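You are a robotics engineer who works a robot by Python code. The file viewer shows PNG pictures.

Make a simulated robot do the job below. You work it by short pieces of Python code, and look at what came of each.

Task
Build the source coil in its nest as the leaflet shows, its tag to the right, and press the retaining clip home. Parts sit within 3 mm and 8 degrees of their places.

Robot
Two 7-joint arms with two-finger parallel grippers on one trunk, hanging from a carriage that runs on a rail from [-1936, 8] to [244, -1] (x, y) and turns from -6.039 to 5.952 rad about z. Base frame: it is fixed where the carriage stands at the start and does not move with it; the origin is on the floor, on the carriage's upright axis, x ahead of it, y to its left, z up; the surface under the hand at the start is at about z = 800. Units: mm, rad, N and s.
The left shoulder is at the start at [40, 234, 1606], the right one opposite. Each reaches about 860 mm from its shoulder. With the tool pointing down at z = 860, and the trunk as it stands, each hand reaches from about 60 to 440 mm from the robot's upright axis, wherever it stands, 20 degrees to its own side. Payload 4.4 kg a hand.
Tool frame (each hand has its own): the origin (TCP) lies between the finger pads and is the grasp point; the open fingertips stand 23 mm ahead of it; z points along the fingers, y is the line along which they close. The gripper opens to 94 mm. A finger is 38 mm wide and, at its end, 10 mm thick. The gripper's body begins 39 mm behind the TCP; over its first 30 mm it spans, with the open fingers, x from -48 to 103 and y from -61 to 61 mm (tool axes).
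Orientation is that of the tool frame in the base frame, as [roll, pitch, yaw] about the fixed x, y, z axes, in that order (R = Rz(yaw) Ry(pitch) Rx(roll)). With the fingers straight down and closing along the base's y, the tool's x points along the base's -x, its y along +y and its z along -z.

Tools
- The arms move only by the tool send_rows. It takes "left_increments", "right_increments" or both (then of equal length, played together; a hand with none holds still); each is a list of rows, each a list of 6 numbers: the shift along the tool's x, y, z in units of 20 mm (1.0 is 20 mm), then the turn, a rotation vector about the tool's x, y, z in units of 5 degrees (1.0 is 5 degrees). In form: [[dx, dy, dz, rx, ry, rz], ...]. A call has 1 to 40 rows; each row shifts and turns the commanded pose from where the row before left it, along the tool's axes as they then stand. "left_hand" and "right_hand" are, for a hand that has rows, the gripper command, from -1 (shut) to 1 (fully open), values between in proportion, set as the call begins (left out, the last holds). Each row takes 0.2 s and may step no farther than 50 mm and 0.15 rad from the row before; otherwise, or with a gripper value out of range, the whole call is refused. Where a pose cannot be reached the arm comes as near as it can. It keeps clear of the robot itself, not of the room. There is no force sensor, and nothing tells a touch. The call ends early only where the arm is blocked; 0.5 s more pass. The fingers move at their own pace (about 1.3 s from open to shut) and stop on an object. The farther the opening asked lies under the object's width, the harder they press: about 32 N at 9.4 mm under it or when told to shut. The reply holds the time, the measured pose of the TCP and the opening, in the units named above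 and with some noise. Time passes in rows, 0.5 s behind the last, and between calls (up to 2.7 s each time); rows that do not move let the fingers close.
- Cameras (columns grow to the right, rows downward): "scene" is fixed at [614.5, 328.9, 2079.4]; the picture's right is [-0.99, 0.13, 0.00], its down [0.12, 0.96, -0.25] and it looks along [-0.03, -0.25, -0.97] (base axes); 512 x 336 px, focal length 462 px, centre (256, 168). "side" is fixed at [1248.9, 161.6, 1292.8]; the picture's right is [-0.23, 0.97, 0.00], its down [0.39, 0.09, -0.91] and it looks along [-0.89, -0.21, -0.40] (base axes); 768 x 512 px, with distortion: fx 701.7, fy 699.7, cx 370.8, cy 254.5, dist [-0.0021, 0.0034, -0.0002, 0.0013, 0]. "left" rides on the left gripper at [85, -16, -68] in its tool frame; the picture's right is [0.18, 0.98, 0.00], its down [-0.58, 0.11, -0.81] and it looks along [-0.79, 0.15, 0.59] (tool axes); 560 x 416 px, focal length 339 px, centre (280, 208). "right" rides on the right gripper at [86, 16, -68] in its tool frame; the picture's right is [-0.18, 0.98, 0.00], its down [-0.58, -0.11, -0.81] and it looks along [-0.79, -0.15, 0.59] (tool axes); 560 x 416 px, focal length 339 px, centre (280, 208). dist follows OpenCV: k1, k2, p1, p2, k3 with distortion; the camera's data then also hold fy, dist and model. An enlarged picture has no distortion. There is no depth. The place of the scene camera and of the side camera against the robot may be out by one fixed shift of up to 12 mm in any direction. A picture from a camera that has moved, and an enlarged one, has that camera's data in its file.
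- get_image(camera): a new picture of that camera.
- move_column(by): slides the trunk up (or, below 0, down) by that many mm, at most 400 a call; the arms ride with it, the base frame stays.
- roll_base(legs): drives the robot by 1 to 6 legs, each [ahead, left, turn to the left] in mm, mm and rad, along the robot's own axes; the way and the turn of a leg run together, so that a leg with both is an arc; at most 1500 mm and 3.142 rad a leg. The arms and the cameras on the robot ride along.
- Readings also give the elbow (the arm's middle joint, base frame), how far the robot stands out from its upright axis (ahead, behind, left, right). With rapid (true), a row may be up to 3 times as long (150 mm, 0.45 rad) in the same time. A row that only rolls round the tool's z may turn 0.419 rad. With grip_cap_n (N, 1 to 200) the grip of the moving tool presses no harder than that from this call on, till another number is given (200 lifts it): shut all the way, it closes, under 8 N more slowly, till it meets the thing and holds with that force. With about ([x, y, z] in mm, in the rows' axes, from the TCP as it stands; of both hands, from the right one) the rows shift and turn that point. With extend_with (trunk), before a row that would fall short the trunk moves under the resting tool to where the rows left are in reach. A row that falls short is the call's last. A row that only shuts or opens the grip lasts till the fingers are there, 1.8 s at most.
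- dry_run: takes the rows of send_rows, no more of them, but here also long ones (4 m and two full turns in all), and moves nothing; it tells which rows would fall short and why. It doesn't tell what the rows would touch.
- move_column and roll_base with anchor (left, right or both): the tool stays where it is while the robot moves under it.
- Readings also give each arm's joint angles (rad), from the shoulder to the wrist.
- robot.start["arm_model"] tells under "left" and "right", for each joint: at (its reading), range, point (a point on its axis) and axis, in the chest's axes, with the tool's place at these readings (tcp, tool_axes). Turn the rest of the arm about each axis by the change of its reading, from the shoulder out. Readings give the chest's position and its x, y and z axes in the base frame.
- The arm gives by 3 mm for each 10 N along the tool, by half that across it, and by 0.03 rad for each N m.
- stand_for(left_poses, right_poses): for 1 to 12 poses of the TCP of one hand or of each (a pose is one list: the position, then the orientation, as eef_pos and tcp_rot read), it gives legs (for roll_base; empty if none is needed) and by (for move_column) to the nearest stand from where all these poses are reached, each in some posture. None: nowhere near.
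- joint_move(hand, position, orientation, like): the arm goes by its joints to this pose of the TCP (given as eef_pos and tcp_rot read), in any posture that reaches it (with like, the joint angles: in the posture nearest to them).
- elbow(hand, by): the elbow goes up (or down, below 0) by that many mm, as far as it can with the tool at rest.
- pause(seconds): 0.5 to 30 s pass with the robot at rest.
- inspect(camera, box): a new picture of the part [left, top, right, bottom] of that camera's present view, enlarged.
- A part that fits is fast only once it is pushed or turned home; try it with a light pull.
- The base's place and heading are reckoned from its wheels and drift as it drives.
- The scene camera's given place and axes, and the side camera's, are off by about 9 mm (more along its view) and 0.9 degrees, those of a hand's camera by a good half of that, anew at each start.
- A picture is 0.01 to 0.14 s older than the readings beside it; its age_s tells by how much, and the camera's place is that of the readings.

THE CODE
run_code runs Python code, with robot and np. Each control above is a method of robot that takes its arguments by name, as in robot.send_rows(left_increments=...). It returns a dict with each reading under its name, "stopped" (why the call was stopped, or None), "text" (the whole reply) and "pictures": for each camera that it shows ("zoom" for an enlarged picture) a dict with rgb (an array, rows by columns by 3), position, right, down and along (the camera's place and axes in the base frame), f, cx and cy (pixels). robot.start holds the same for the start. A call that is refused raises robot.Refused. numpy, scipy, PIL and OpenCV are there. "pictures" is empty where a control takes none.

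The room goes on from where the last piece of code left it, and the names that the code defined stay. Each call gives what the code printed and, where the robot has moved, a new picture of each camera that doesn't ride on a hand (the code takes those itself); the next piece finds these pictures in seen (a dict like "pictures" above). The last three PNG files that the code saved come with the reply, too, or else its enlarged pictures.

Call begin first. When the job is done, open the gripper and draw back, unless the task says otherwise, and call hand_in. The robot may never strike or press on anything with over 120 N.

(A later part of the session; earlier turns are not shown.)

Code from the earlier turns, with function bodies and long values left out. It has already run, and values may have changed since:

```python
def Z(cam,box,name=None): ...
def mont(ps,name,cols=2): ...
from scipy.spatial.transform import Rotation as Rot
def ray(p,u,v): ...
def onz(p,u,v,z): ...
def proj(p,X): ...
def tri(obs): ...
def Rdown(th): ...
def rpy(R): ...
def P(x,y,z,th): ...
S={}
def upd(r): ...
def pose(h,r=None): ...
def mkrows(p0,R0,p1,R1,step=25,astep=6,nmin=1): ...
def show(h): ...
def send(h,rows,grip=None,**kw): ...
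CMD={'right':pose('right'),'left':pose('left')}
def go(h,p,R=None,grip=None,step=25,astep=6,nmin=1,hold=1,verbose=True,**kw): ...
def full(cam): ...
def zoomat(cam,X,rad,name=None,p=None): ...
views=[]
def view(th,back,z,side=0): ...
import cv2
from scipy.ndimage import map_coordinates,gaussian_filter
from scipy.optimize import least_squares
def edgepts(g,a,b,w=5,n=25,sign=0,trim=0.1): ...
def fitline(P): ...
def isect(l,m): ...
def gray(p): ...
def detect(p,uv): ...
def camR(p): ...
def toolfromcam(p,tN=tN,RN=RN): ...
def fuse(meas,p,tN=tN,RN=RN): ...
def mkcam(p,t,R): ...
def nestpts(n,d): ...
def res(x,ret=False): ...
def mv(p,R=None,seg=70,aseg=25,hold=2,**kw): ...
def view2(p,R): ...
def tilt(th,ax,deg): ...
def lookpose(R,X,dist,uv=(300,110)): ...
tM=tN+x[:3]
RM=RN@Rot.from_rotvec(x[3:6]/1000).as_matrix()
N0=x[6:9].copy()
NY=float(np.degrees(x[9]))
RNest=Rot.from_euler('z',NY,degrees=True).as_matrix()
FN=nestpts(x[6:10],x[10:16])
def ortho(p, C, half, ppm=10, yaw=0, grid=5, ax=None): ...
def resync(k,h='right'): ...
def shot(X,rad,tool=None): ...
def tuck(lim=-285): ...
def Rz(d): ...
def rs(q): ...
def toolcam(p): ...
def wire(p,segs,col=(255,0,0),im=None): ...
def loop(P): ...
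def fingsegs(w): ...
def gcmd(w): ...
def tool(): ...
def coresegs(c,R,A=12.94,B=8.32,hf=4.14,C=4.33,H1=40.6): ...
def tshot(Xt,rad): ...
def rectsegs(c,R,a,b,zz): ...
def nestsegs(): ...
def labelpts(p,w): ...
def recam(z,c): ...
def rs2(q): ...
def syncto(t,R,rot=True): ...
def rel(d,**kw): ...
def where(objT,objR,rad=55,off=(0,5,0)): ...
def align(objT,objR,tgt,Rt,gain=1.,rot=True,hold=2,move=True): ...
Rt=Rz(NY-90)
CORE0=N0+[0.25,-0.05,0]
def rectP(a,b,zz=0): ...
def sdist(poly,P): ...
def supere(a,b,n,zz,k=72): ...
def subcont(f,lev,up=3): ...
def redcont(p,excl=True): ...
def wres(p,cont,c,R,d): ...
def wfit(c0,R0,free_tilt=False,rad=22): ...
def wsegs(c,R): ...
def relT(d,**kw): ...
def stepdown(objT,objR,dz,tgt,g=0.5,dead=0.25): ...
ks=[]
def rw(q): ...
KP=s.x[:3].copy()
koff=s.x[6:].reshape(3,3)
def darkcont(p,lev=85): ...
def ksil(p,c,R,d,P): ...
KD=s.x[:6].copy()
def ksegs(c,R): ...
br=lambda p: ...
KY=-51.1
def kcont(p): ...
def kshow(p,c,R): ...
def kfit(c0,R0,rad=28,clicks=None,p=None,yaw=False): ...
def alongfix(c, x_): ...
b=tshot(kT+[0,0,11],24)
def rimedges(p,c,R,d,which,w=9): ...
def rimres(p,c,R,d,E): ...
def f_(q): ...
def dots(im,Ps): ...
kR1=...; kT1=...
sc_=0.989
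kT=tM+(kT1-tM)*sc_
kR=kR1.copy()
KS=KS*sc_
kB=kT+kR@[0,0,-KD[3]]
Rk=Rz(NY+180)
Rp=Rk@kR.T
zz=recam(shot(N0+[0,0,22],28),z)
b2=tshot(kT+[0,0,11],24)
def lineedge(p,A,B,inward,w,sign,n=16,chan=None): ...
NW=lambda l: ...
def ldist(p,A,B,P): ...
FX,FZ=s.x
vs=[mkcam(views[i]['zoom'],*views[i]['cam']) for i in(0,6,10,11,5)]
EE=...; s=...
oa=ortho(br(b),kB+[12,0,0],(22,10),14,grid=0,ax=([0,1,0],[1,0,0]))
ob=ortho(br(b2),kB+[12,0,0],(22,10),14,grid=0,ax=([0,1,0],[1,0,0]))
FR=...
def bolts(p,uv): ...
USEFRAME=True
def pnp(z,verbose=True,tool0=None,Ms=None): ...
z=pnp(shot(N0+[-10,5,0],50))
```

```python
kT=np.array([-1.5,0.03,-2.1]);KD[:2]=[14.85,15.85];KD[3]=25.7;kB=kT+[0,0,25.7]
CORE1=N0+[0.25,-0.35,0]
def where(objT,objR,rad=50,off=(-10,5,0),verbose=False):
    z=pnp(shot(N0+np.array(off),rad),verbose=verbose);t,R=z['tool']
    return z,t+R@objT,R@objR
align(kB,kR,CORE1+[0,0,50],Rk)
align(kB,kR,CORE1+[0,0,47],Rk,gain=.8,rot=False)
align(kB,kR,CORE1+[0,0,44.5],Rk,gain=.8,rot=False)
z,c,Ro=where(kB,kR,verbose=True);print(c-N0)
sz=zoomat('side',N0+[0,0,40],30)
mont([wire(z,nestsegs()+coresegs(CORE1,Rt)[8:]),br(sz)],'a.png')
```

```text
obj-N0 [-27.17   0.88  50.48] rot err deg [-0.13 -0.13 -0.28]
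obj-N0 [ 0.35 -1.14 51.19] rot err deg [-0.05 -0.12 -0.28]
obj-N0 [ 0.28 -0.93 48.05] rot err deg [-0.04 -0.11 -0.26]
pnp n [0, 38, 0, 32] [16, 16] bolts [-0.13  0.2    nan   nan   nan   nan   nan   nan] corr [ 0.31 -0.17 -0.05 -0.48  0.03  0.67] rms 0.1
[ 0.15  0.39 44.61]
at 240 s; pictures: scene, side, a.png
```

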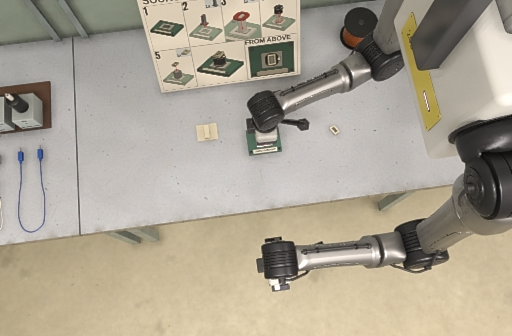

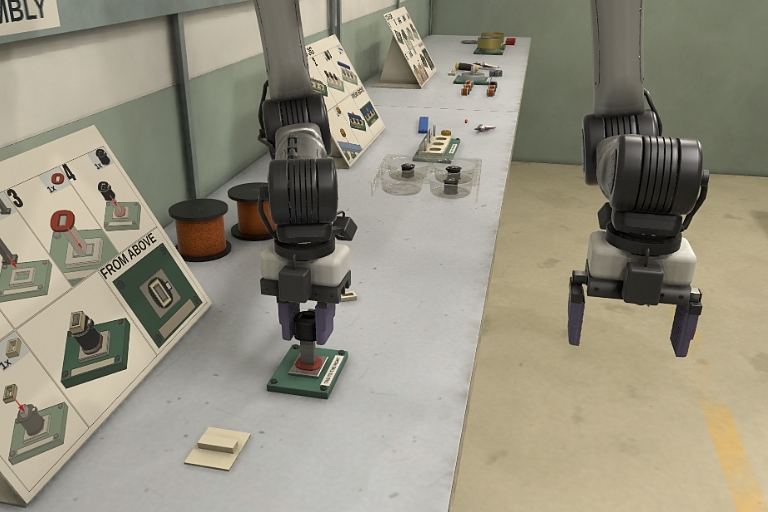

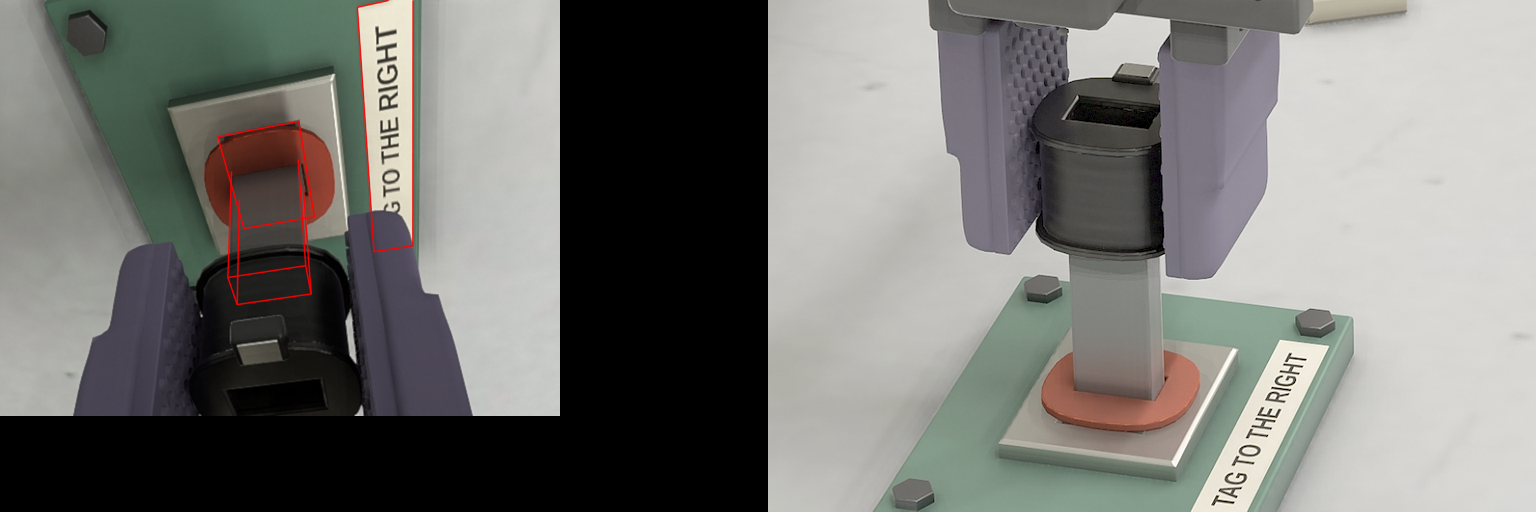

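```python
def stepdown(objT,objR,dz,tgt,g=0.3,dead=0.35):
    z,c,Ro=where(objT,objR);e=(tgt-c)[:2];e=np.where(np.abs(e)>dead,e*g,0)
    rel([e[0],e[1],-dz],hold=2,verbose=False,step=2.5)
    z,c,Ro=where(objT,objR);print('cmd',e,'obj-N0',c-N0,'w',S['right_grip_width']);return z,c,Ro
for dz in(1.0,1.0,1.2,1.5,2):
    z,c,Ro=stepdown(kB,kR,dz,CORE1)
b3=tshot(kT+[0,0,11],24)
mont([wire(z,nestsegs()+coresegs(CORE1,Rt)[8:]),br(zoomat('side',N0+[0,0,40],30)),wire(br(b3),ksegs(kT,kR))],'a.png')
```

```text
cmd [ 0.   -0.22] obj-N0 [-0.07 -0.16 43.9 ] w 31.4
cmd [0. 0.] obj-N0 [ 0.21  0.18 42.91] w 31.4
cmd [ 0.   -0.16] obj-N0 [-0.04 -0.79 41.73] w 31.4
cmd [0.   0.13] obj-N0 [-0.14 -0.83 40.6 ] w 31.4
cmd [0.11 0.14] obj-N0 [ 0.52 -0.26 38.85] w 31.4
at 243 s; pictures: scene, side, a.png
```

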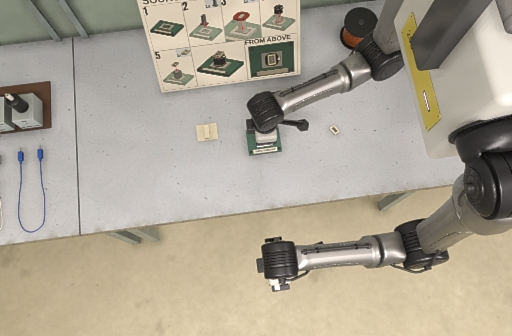

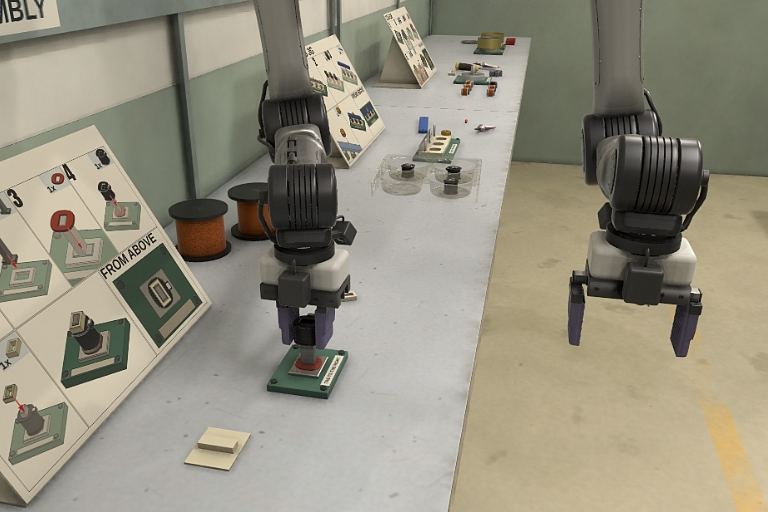

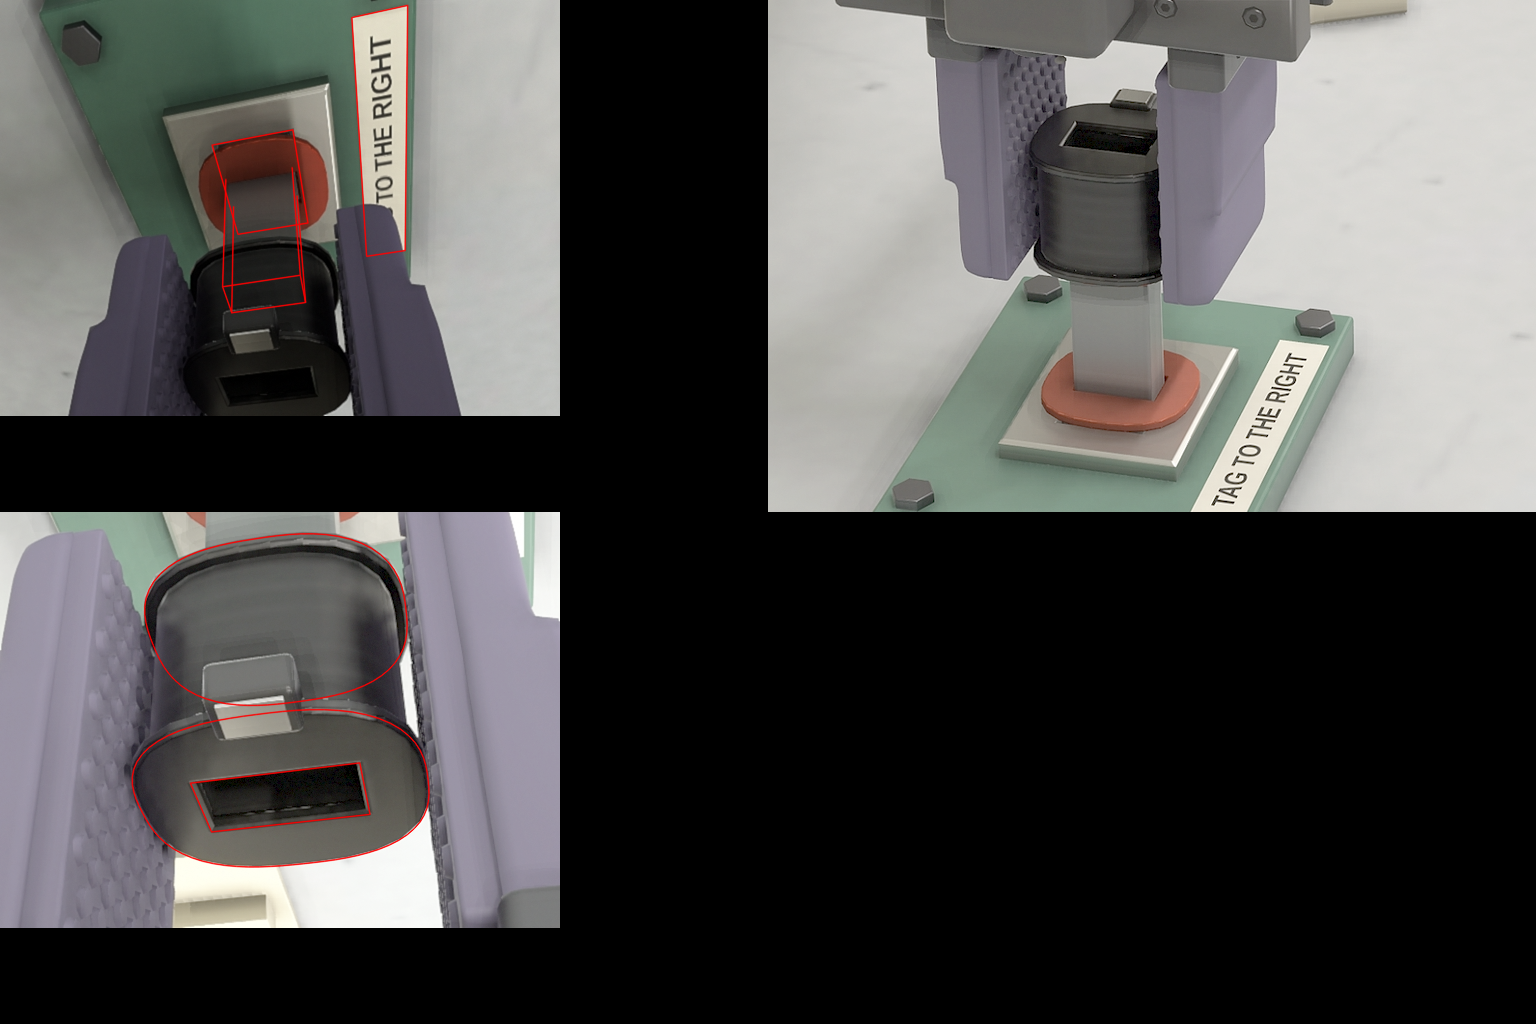

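```python
for i in range(12):
    h0=(c-N0)[2];dz=min(4.,h0-6.2)
    if dz<0.3: break
    z,c,Ro=stepdown(kB,kR,dz,CORE1)
    if h0-(c-N0)[2]<dz-1.5: print('resist');break
b3=tshot(kT+[0,0,8],26)
mont([wire(z,nestsegs()+coresegs(CORE1,Rt)[8:]),br(zoomat('side',N0+[0,0,25],30)),wire(br(b3),ksegs(kT,kR))],'a.png')
```

```text
cmd [0. 0.] obj-N0 [ 0.35 -0.38 34.87] w 31.4
cmd [0. 0.] obj-N0 [ 0.19 -0.29 30.41] w 31.4
cmd [0. 0.] obj-N0 [ 0.07 -0.27 26.52] w 31.4
cmd [0. 0.] obj-N0 [ 0.04 -0.16 22.17] w 31.4
cmd [0. 0.] obj-N0 [-0.19 -0.7  18.09] w 31.4
cmd [0.13 0.11] obj-N0 [ 0.08 -1.07 14.49] w 31.4
cmd [0.   0.22] obj-N0 [-0.08 -0.82 10.99] w 31.4
cmd [0.   0.14] obj-N0 [0.92 0.02 7.19] w 31.4
cmd [-0.2  -0.11] obj-N0 [0.29 0.2  6.65] w 31.4
cmd [ 0.   -0.16] obj-N0 [ 0.09 -0.3   6.73] w 31.4
cmd [0. 0.] obj-N0 [ 0.17 -0.3   6.69] w 31.4
cmd [0. 0.] obj-N0 [ 0.25 -0.3   6.69] w 31.4
at 253 s; pictures: scene, side, a.png
```

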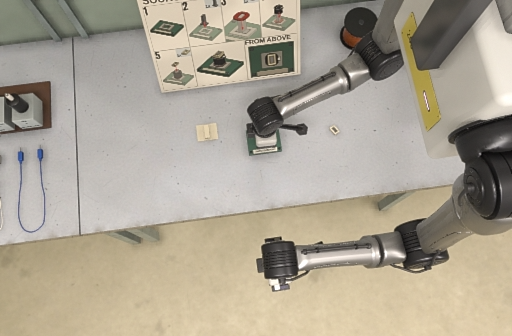

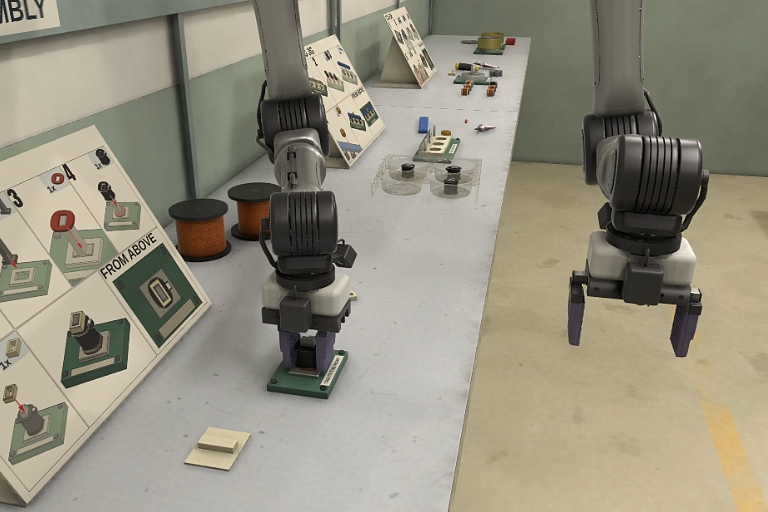

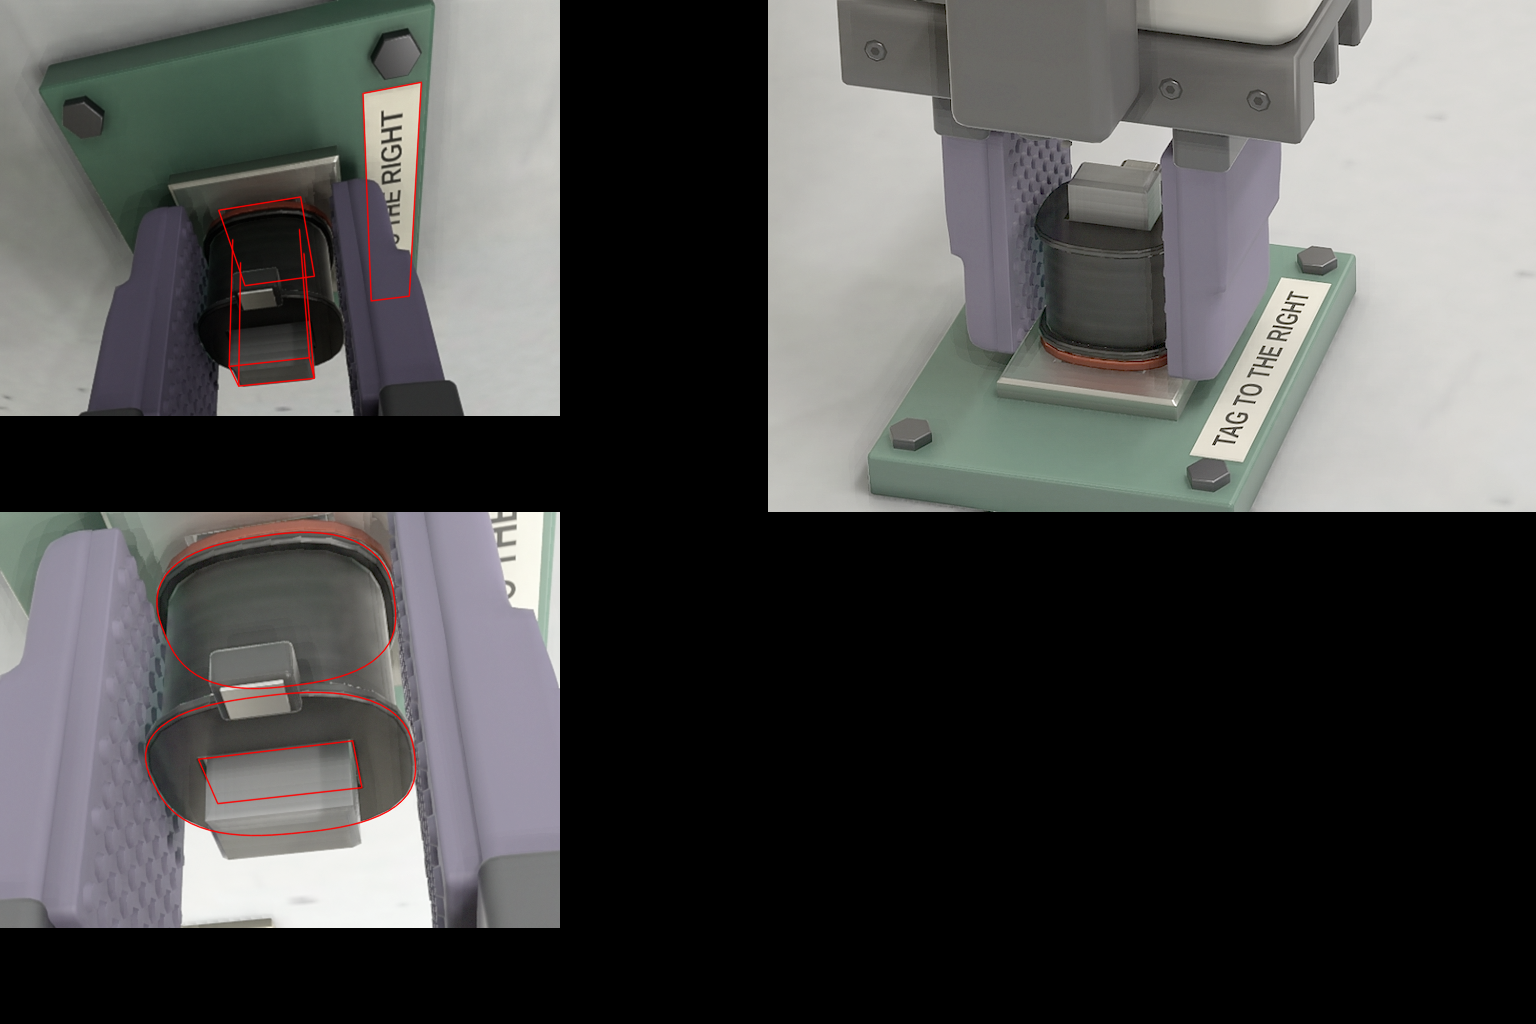

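```python
rel([0,0,1.2],hold=1,verbose=False)
rel([0,0,0],grip=gcmd(48),hold=5)
s0=zoomat('side',N0+[0,0,22],22)
rel([0,0,55],step=12,hold=1)
mv([505,-77,895],0,grip=1,hold=4,grip_cap_n=200)
n1=pnp(shot(N0+[0,0,0],52));c1_=recam(shot(N0+[0,0,22],27),n1)
mv([544,-40,895],-90,hold=3)
n0=pnp(shot(N0+[0,5,0],52));c0_=recam(shot(N0+[0,0,22],27),n0)
mont([wire(br(c),coresegs(CORE1,Rt)[8:12]+ksegs(CORE1+[0,0,5.7+25.7],Rk)) for c in(c0_,c1_)]+[br(c0_),br(c1_)],'a.png')
mont([br(s0),br(zoomat('side',N0+[0,0,22],22))],'b.png')
```

```text
t=255.6 right cmd=[542.42 -77.12 839.37] err=[-0.12  0.12  0.33] rerr=[-2.01 -4.35 -2.23] w=47.5 elbow=[238.6, -189.2, 1034.4] q6,7=[-1.567, 0.353]
t=257.0 right cmd=[542.42 -77.12 894.37] err=[-0.22 -0.68 -0.27] rerr=[-2.98 -3.33  0.78] w=47.5 elbow=[234.7, -185.5, 1036.2] q6,7=[-1.735, 0.339]
t=258.3 right cmd=[505. -77. 895.] err=[-0.2 -0.6  0.7] rerr=[-0.59 -1.   -4.59] w=93.4 elbow=[196.6, -189.9, 1035.1] q6,7=[-1.735, 0.344]
pnp n [10, 40, 10, 40] [16, 16] bolts [-0.    0.32  0.09 -0.1  -0.24 -0.11 -0.09 -0.45] corr [ 0.05  0.19  0.05  0.47 -0.76 -0.63] rms 0.15
t=263.6 right cmd=[544. -40. 895.] err=[ 0.8 -1.   0.3] rerr=[ 4.   -0.42 -7.8 ] w=93.4 elbow=[242.7, -159.2, 1041.7] q6,7=[-1.721, 1.927]
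pnp n [10, 40, 10, 40] [] bolts [-0.83 -0.18 -0.36  0.07  0.25 -0.08  0.55 -4.13] corr [-0.44 -0.16  0.49  2.19  0.82 -0.43] rms 0.68
at 264 s; pictures: scene, side, a.png, b.png
```

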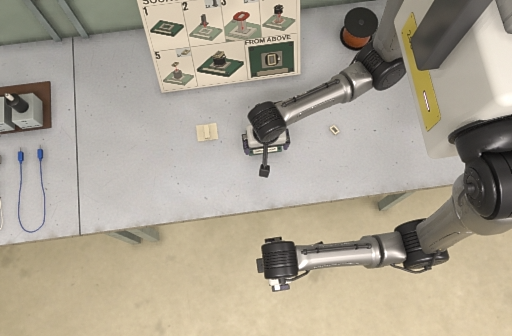

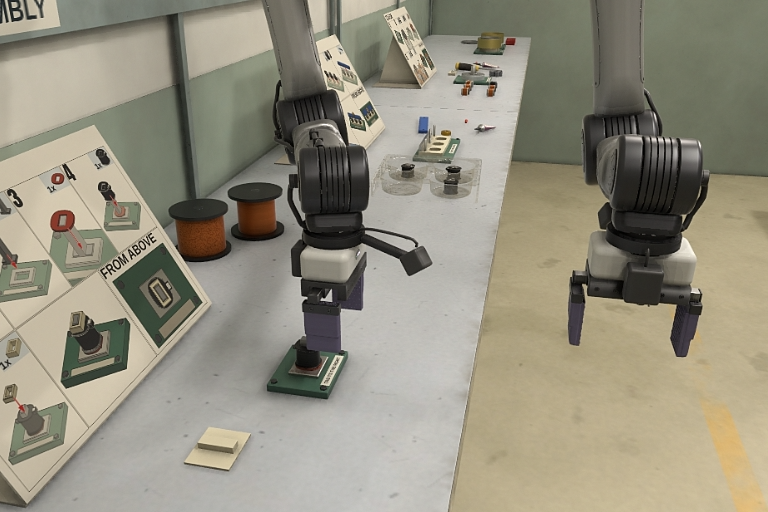

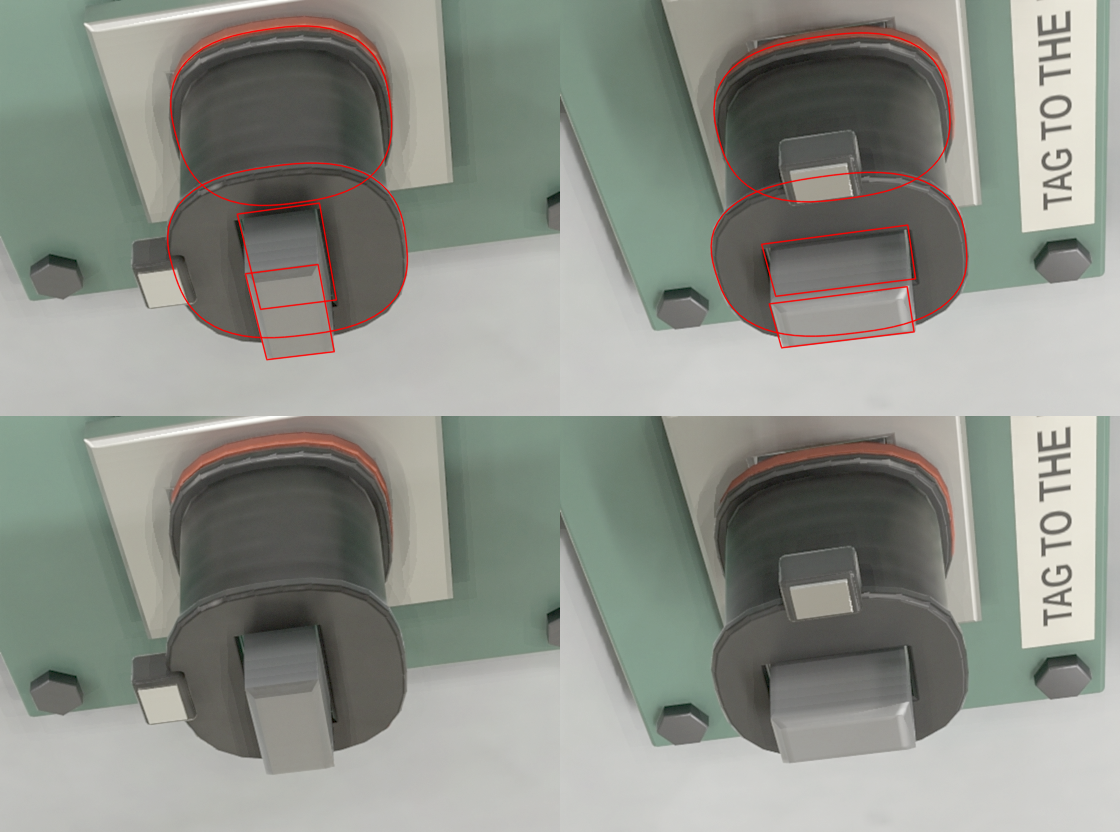

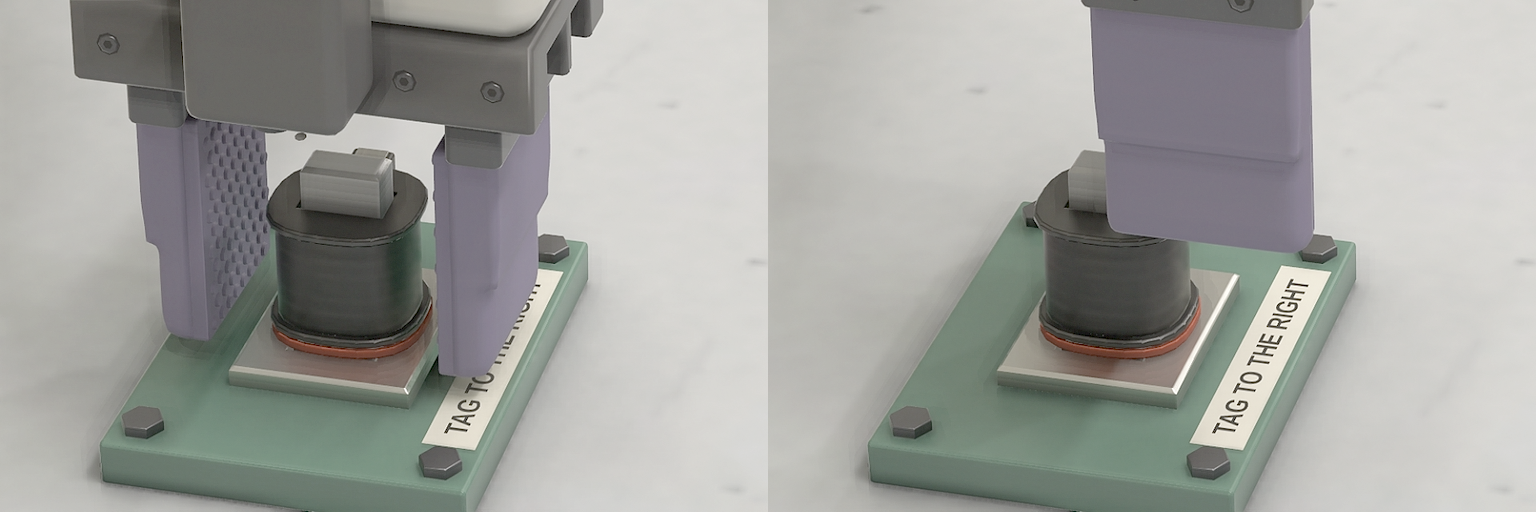

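```python
CL=np.array([333,-86,803.])
ls_=[]
mv([400,-50,890],-90,hold=0)
mv([335,-55,870],-90,hold=3);ls_.append(shot(CL,20))
mv([320,-62,860],-60,hold=3);ls_.append(shot(CL,20))
mv([305,-80,865],-15,hold=3);ls_.append(shot(CL,20))
mont(ls_+[zoomat('side',CL,20)['rgb'][48:464,104:664]],'a.png')
```

```text
t=266.1 right cmd=[400. -50. 890.] err=[ 0.1 -0.2 -1.1] rerr=[ 5.99 -2.61 -5.8 ] w=93.4 elbow=[102.9, -187.2, 1056.3] q6,7=[-1.653, 1.986]
t=267.5 right cmd=[335. -55. 870.] err=[-0.4  0.7  0.3] rerr=[ 4.  -0.6 -5.8] w=93.4 elbow=[48.8, -210.6, 1075.0] q6,7=[-1.522, 2.04]
t=269.6 right cmd=[320. -62. 860.] err=[-0.2  0.   0.4] rerr=[ 3.03 -1.25 -0.4 ] w=93.4 elbow=[71.5, -266.2, 1070.0] q6,7=[-1.524, 1.717]
  tuck [93.8, -308.8, 1065.6] -> [107.5, -323.9, 1061.2] None
t=273.2 right cmd=[305. -80. 865.] err=[-0.1  0.4 -1.8] rerr=[-0.83 -0.81 -3.79] w=93.4 elbow=[130.8, -356.0, 1065.4] q6,7=[-1.55, 1.271]
at 273 s; pictures: scene, side, a.png
```

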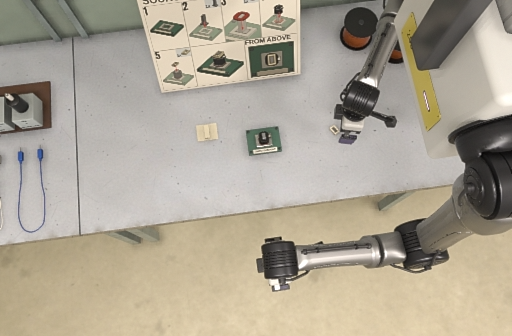

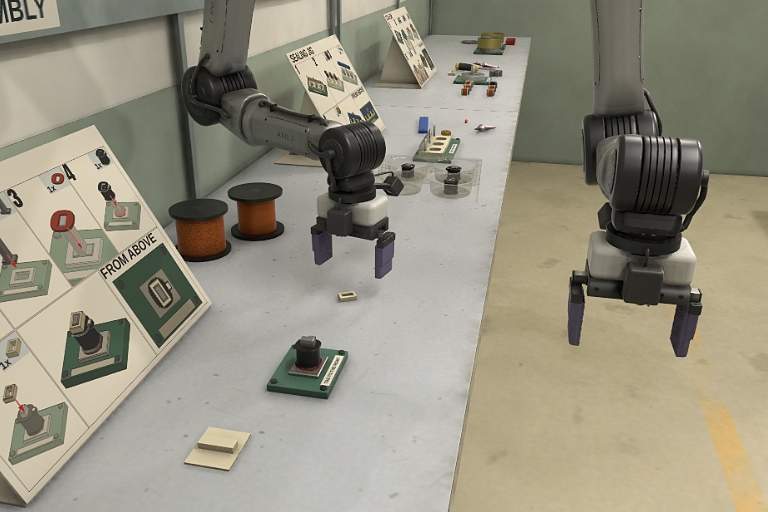

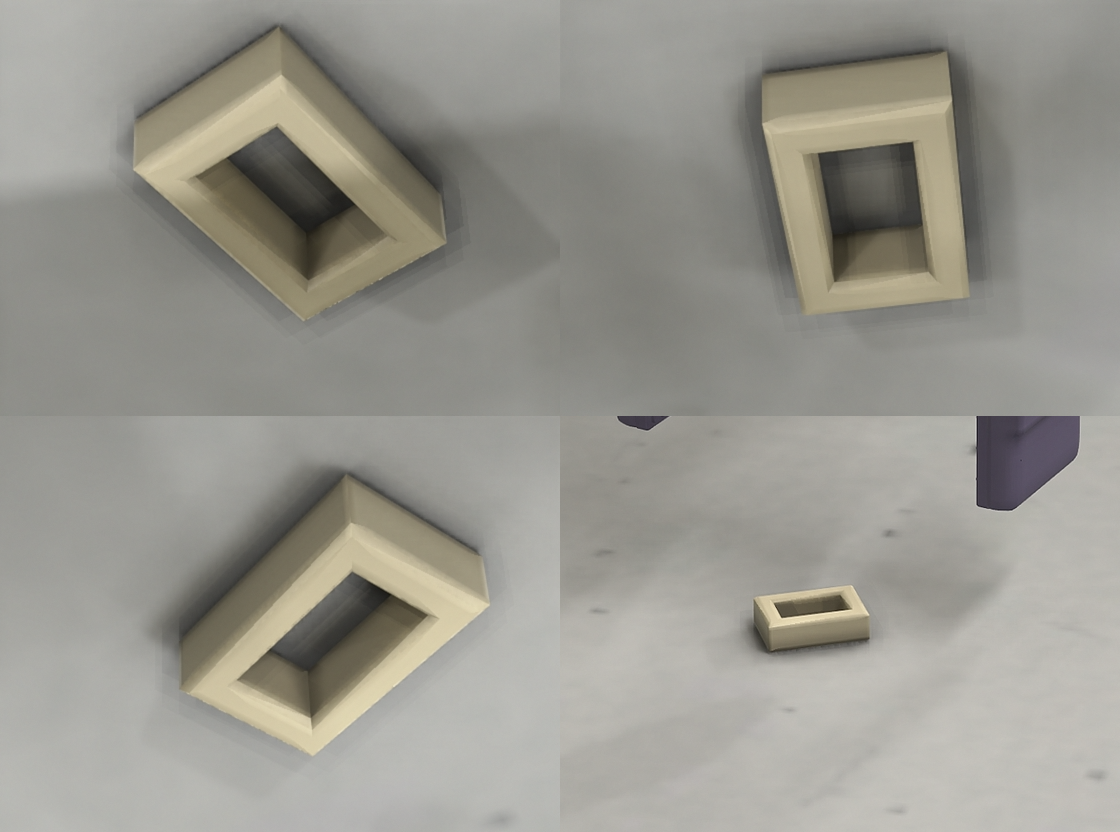

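```python
def tuck(lim=-285):
    e=S['right_elbow']
    if e[0]>200 and (e[1]<lim or (e[0]>310 and e[1]<-225)):
        r=upd(robot.elbow(hand='right',by=-min(40,max(5,e[2]-(S['chest position'][2]-376)))))
        print('  tuck',e,'->',S['right_elbow'],r['stopped'])
cobs=[(1,0,0,203,73),(1,3,0,387,51),(1,0,1,202,124),(1,3,1,391,98),(1,2,1,409,297),(1,1,1,245,315),
(0,3,0,280,26),(0,3,1,282,74),(0,0,0,135,122),(0,0,1,134,168),(0,2,0,441,193),(0,2,1,446,242),(0,1,1,304,321),
(2,0,0,347,58),(2,0,1,353,108),(2,3,0,483,139),(2,3,1,489,187),(2,1,0,181,225),(2,1,1,181,272),(2,2,1,314,340)]
def rw(q):
    o=[]
    for i,k,l,u,v in cobs: o+=list(proj(ls_[i],Rz(q[3])@rectP(q[4],q[5],l*q[6])[k]+q[:3]+q[7+3*i:10+3*i])-[u,v])
    return np.r_[o,q[7:]/.4]
s=least_squares(rw,np.r_[333,-86,799.5,-60,12.5,8.5,7,np.zeros(9)]);print(s.x,np.std(s.fun))
LP=s.x[:3].copy();LY=s.x[3];LD=s.x[4:7].copy();loff=s.x[7:].reshape(3,3)
for u,v in[(274,282),(368,272)]: print(Rz(LY).T@(onz(ls_[1],u,v,LP[2]+loff[1,2]+LD[2])-LP-loff[1]))
for u,v in[(264,294),(377,282),(244,155),(366,139)]: print(Rz(LY).T@(onz(ls_[1],u,v,LP[2]+loff[1,2]+LD[2]+.9)-LP-loff[1]))
def lsegs(c,R): 
    A=rectP(LD[0],LD[1],0)@R.T+c;B=rectP(LD[0],LD[1],LD[2])@R.T+c
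    return loop(list(A))+loop(list(B))+list(zip(A,B))
mv([LP[0]-5,LP[1]+8,860],LY,grip=gcmd(36),hold=2)
```

```text
[334.61 -81.76 800.61 -61.49  12.87   8.38   6.56   0.16  -0.08   0.32  -0.08  -0.17   0.08  -0.08   0.24  -0.4 ] 0.7509122744906656
[ 8.59 -4.74  6.56]
[8.68 4.52 6.56]
[ 9.17 -5.83  7.46]
[9.28 5.29 7.46]
[-9.34 -5.2   7.46]
[-9.45  5.8   7.46]
t=276.1 right cmd=[329.61 -73.76 860.  ] err=[ 0.59  0.26 -0.7 ] rerr=[ 5.16  0.98 -2.43] w=36.0 elbow=[86.1, -285.9, 1060.3] q6,7=[-1.538, 1.778]
at 276 s; pictures: scene, side
```

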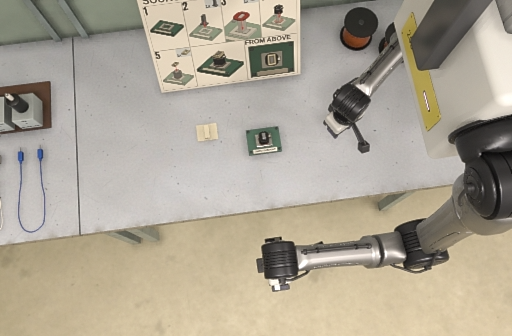

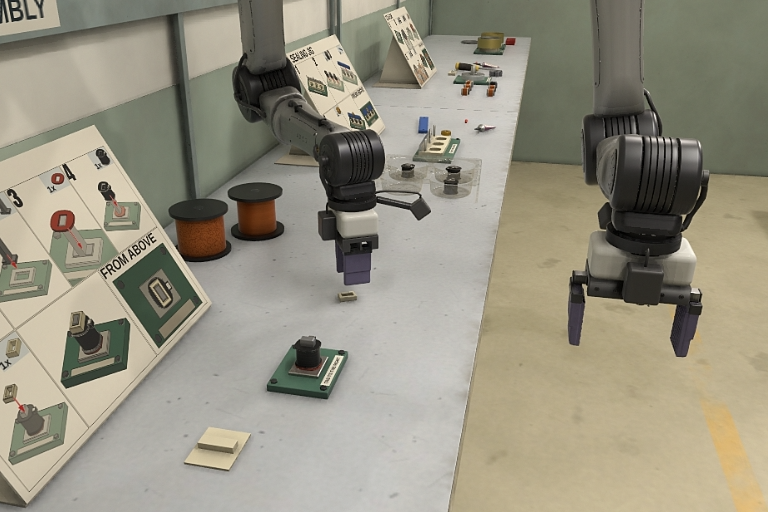

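```python
k1=mkcam(ks[1],ks[1]['position']-koff[1],camR(ks[1]));k2=mkcam(ks[2],ks[2]['position']-koff[2],camR(ks[2]))
for a_,b_ in[((283,332),(219,319)),((328,331),(253,338)),((327,354),(236,354)),((284,355),(202,337))]:
    X,e=tri([(k1,*a_),(k2,*b_)]);print('tag',Rz(KY).T@(X-KP),e[0].round(2))
go('right',[LP[0],LP[1],845],LY,step=10,hold=1)
syncto(*tool(),rot=False)
go('right',[LP[0],LP[1],828],LY,step=6,hold=3,grip=gcmd(30))
def beige(p):
    rgb=cv2.GaussianBlur(p['rgb'].astype(np.float32),(0,0),.8)
    f=(rgb[...,0]-rgb[...,2])/(rgb.sum(2)+30)
    cs,hi,ar=subcont(f,.06)
    P=cs[int(np.argmax(ar))][::6]
    pur=(rgb[...,2]-rgb[...,1]>4)
    pur=cv2.dilate(cv2.morphologyEx(pur.astype(np.uint8),cv2.MORPH_OPEN,np.ones((3,3),np.uint8)),np.ones((13,13),np.uint8))>0
    H,W=pur.shape
    return P[(P.min(1)>2)&(P[:,0]<W-2)&(P[:,1]<H-2)&~pur[np.minimum(P[:,1].astype(int),H-1),np.minimum(P[:,0].astype(int),W-1)]]
def lsil(p,c,R,d,P):
    a,b,h,ch=d
    L=np.r_[rectP(a,b,0),rectP(a,b,h),rectP(a-ch,b-ch,h+ch),rectP(a-ch,b-ch,-ch)]
    return sdist(proj(p,L@R.T+c),P)
Ps=[beige(l) for l in ls_]
s=least_squares(lambda q:np.concatenate([lsil(ls_[i],LP+loff[i]+q[4:7],Rz(LY),q[:4],Ps[i]) for i in range(3)]+[[(q[3]-.9)*30]]),np.r_[LD,.9,0,0,0],loss='soft_l1');print(s.x,np.std(s.fun))
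LD2=s.x[:4].copy()
def lfit(c0,R0,rad=18,zfix=None,tilt=False):
    p=tshot(c0+[0,0,-3],rad);P=beige(p)
    def mk(q): return c0+q[:3],Rot.from_rotvec(np.radians(q[3:6])).as_matrix()@R0
    def f(q): return np.r_[lsil(p,*mk(q),LD2,P),q[3]/.003,q[4]/(1 if tilt else .003),0 if zfix is None else (c0[2]+q[2]-zfix)/.01]
    s=least_squares(f,np.zeros(6),loss='soft_l1');c,R=mk(s.x);p['P']=P
    print('clip in tool',c,'rot',Rot.from_matrix(R@np.diag([-1.,1,-1])).as_rotvec(degrees=True),'med',np.median(np.abs(s.fun)).round(2),len(P))
    return c,R,p
t,R=tool();print(R.T@(LP-t))
lT,lR,p=lfit(R.T@(LP-t),np.diag([-1.,1,-1]))
mont([dots(wire(p,lsegs(lT,lR)),[p['P']]),zoomat('side',LP+[0,0,10],30)],'a.png')
```

```text
tag [14.56 -3.22  0.25] 0.21
tag [14.52  3.4   0.42] 0.1
tag [18.15  3.16  1.53] 0.06
tag [18.44 -3.22  1.28] 0.12
t=277.0 right cmd=[334.61 -81.76 845.  ] err=[ 0.59  0.26 -0.6 ] rerr=[ 5.16  0.98 -2.43] w=36.0 elbow=[93.1, -293.3, 1059.8] q6,7=[-1.497, 1.768]
sync [ 0.41  0.22 -0.53] [ 4.71  2.18 -1.  ]
t=278.3 right cmd=[334.61 -81.76 828.  ] err=[-0.21  0.96  0.2 ] rerr=[ 5.16  0.98 -2.43] w=30.3 elbow=[92.7, -292.5, 1059.1] q6,7=[-1.45, 1.77]
[12.76  8.3   6.45  0.86 -0.04 -0.07  0.15] 0.6487023549016488
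[-0.75  0.32 27.12]
clip in tool [-0.67  0.14 27.91] rot [ 0.   -0.    0.47] med 0.9 443
at 278 s; pictures: scene, side, a.png
```

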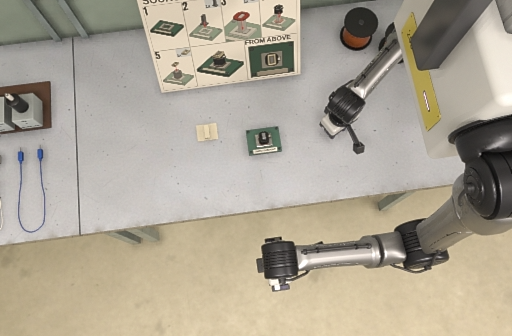

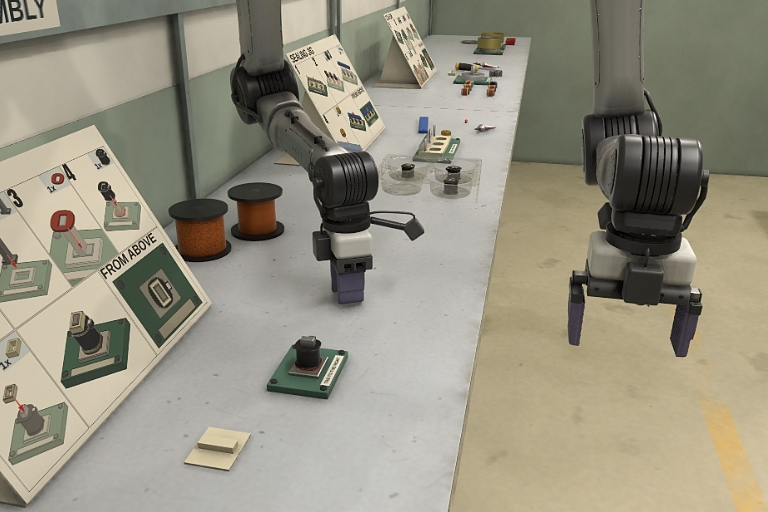

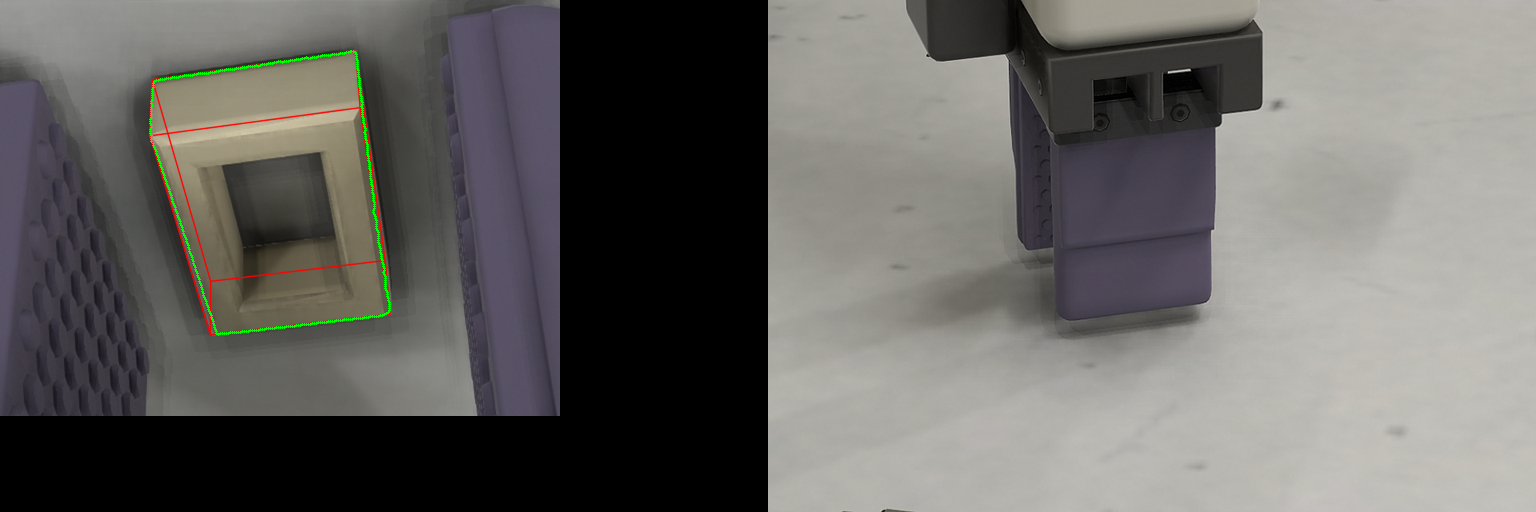

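```python
p0,R0=CMD['right']
go('right',p0+R0@[-1,0.1,3.2],R0@Rz(0.4),hold=2,verbose=False)
lT,lR,p=lfit(lT-[0,0,3.2],lR);last=alongfix(lT,0);print(last)
for i in range(5):
    relT([0,0,0.9],hold=2,verbose=False)
    lT,lR,p=lfit(lT,lR);cur=alongfix(lT,0);print(cur,S['right_eef_pos'])
    if last[2]-cur[2]<0.25 and cur[2]<24: break
    last=cur
relT([0,0,-0.7],hold=2,verbose=False)
lT,lR,p=lfit(lT,lR)
rel([0,0,0],grip=-1,hold=9,grip_cap_n=20)
lT,lR,p=lfit(lT,lR);a=dots(wire(p,lsegs(lT,lR)),[p['P']])
rel([0,0,12],step=3,hold=2)
lT,lR,p=lfit(lT,lR);lT,lR,p=lfit(lT,lR,zfix=22.75)
mont([a,dots(wire(p,lsegs(lT,lR)),[p['P']])],'a.png')
```

```text
clip in tool [ 0.67  0.25 23.7 ] rot [ 0.   -0.   -0.01] med 0.98 447
[ 0.    0.16 24.35]
clip in tool [ 0.79  0.72 23.67] rot [ 0.   -0.    0.03] med 0.91 443
[ 0.    0.62 24.43] [334.3, -82.7, 824.4]
clip in tool [ 1.29 -0.02 22.84] rot [ 0. -0.  0.] med 1.02 445
[ 0.   -0.21 24.08] [335.5, -83.6, 823.2]
clip in tool [ 1.22 -0.09 22.87] rot [ 0.   -0.01 -0.02] med 1.0 440
[ 0.   -0.27 24.04] [335.5, -83.6, 823.2]
clip in tool [ 1.2  -0.09 22.86] rot [ 0.   -0.01 -0.02] med 0.96 441
[ 0.   -0.27 24.01] [335.5, -83.5, 823.1]
clip in tool [ 1.14 -0.14 22.87] rot [ 0.   -0.01 -0.03] med 0.89 440
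[ 0.   -0.31 23.96] [335.5, -83.5, 823.1]
clip in tool [ 1.13 -0.14 22.87] rot [ 0.   -0.01 -0.05] med 0.92 440
t=286.2 right cmd=[335.17 -82.59 821.  ] err=[-0.77  0.19  2.8 ] rerr=[-0.28  0.52 -0.44] w=16.4 elbow=[93.8, -289.2, 1062.5] q6,7=[-1.435, 1.773]
clip in tool [ 1.15  0.65 22.6 ] rot [ 0.   -0.01 -0.19] med 0.17 172
t=287.5 right cmd=[335.17 -82.59 833.  ] err=[ 0.73 -0.31  0.6 ] rerr=[-0.28  0.52 -0.44] w=16.4 elbow=[91.6, -291.5, 1059.6] q6,7=[-1.468, 1.78]
clip in tool [ 1.09  0.55 22.66] rot [ 0.   -0.01 -0.44] med 0.24 176
clip in tool [ 1.01  0.58 22.75] rot [ 0.   -0.01 -0.32] med 0.31 180
at 288 s; pictures: scene, side, a.png
```

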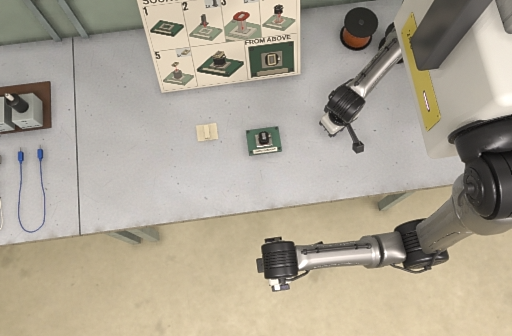

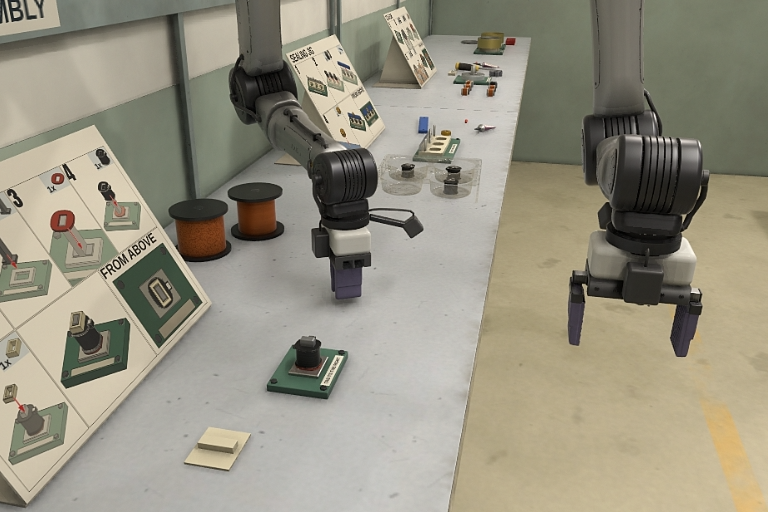

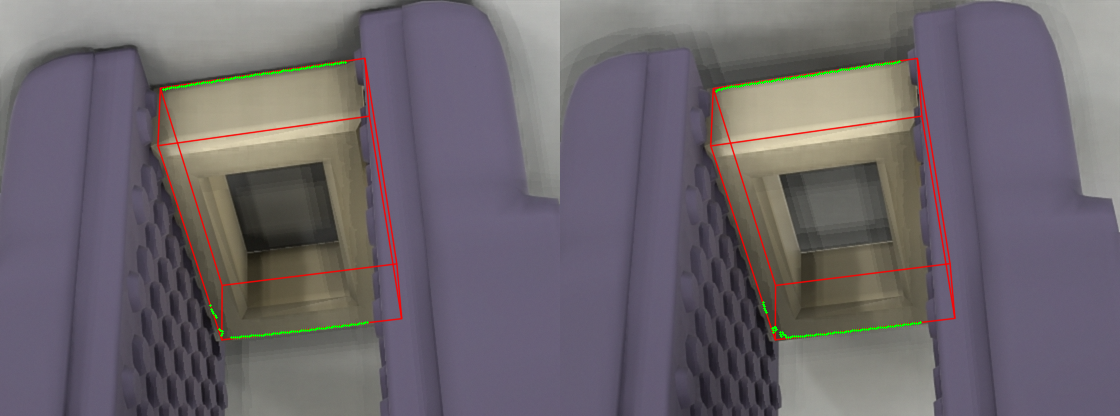

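```python
lT=np.array([1.05,0.05,22.75]);lR=np.diag([-1.,1,-1])
USEFRAME=False
mv([345,-80,860],NY-90,hold=0,step=10,astep=4)
mv([440,-79,888],NY-90,hold=0,step=14)
mv([544,-79,888],NY-90,hold=3,step=14)
def where(objT,objR,rad=52,off=(0,5,0),verbose=False):
    z=pnp(shot(N0+np.array(off),rad),verbose=verbose);t,R=z['tool']
    return z,t+R@objT,R@objR
p=tshot(lT+[0,0,-3],18);a=wire(p,lsegs(lT,lR))
CORE2=N0+[0.2,-0.3,0]
align(lT,lR,CORE2+[0,0,50],Rt)
align(lT,lR,CORE2+[0,0,46],Rt,gain=.8,rot=False)
z,c,Ro=where(lT,lR,verbose=True);print(c-N0,Rot.from_matrix(Ro@Rt.T).as_rotvec(degrees=True))
zz=recam(tshot(lT+[0,0,4],20),z)
mont([a,wire(zz,coresegs(CORE2,Rt)[8:12]+lsegs(c,Ro)),z,br(zoomat('side',N0+[0,0,40],22))['rgb'][48:464,104:664]],'a.png')
```

```text
t=290.0 right cmd=[345. -80. 860.] err=[ 0.9 -0.5 -0.3] rerr=[-7.02 -3.55 -4.03] w=16.4 elbow=[64.5, -238.6, 1067.9] q6,7=[-1.524, 2.08]
t=292.7 right cmd=[440. -79. 888.] err=[-0.2 -0.4  0.5] rerr=[-4.   -0.57 -4.04] w=16.4 elbow=[141.1, -218.3, 1039.4] q6,7=[-1.7, 1.997]
t=295.3 right cmd=[544. -79. 888.] err=[-0.7 -0.4  1.1] rerr=[-4.02 -2.57 -4.04] w=16.4 elbow=[239.0, -199.9, 1032.0] q6,7=[-1.724, 1.955]
obj-N0 [-0.86 -0.5  55.88] rot err deg [-0.18 -0.09 -0.18]
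obj-N0 [ 0.66 -0.83 49.72] rot err deg [ 0.34 -0.09 -0.17]
pnp n [10, 20, 4, 40] [] bolts [  nan   nan -0.47  0.13   nan   nan  0.05 -0.14] corr [-0.98  0.74  0.33  0.74  0.63 -0.29] rms 0.23
[ 0.84 -0.78 46.79] [ 0.31 -0.04 -0.22]
at 297 s; pictures: scene, side, a.png
```

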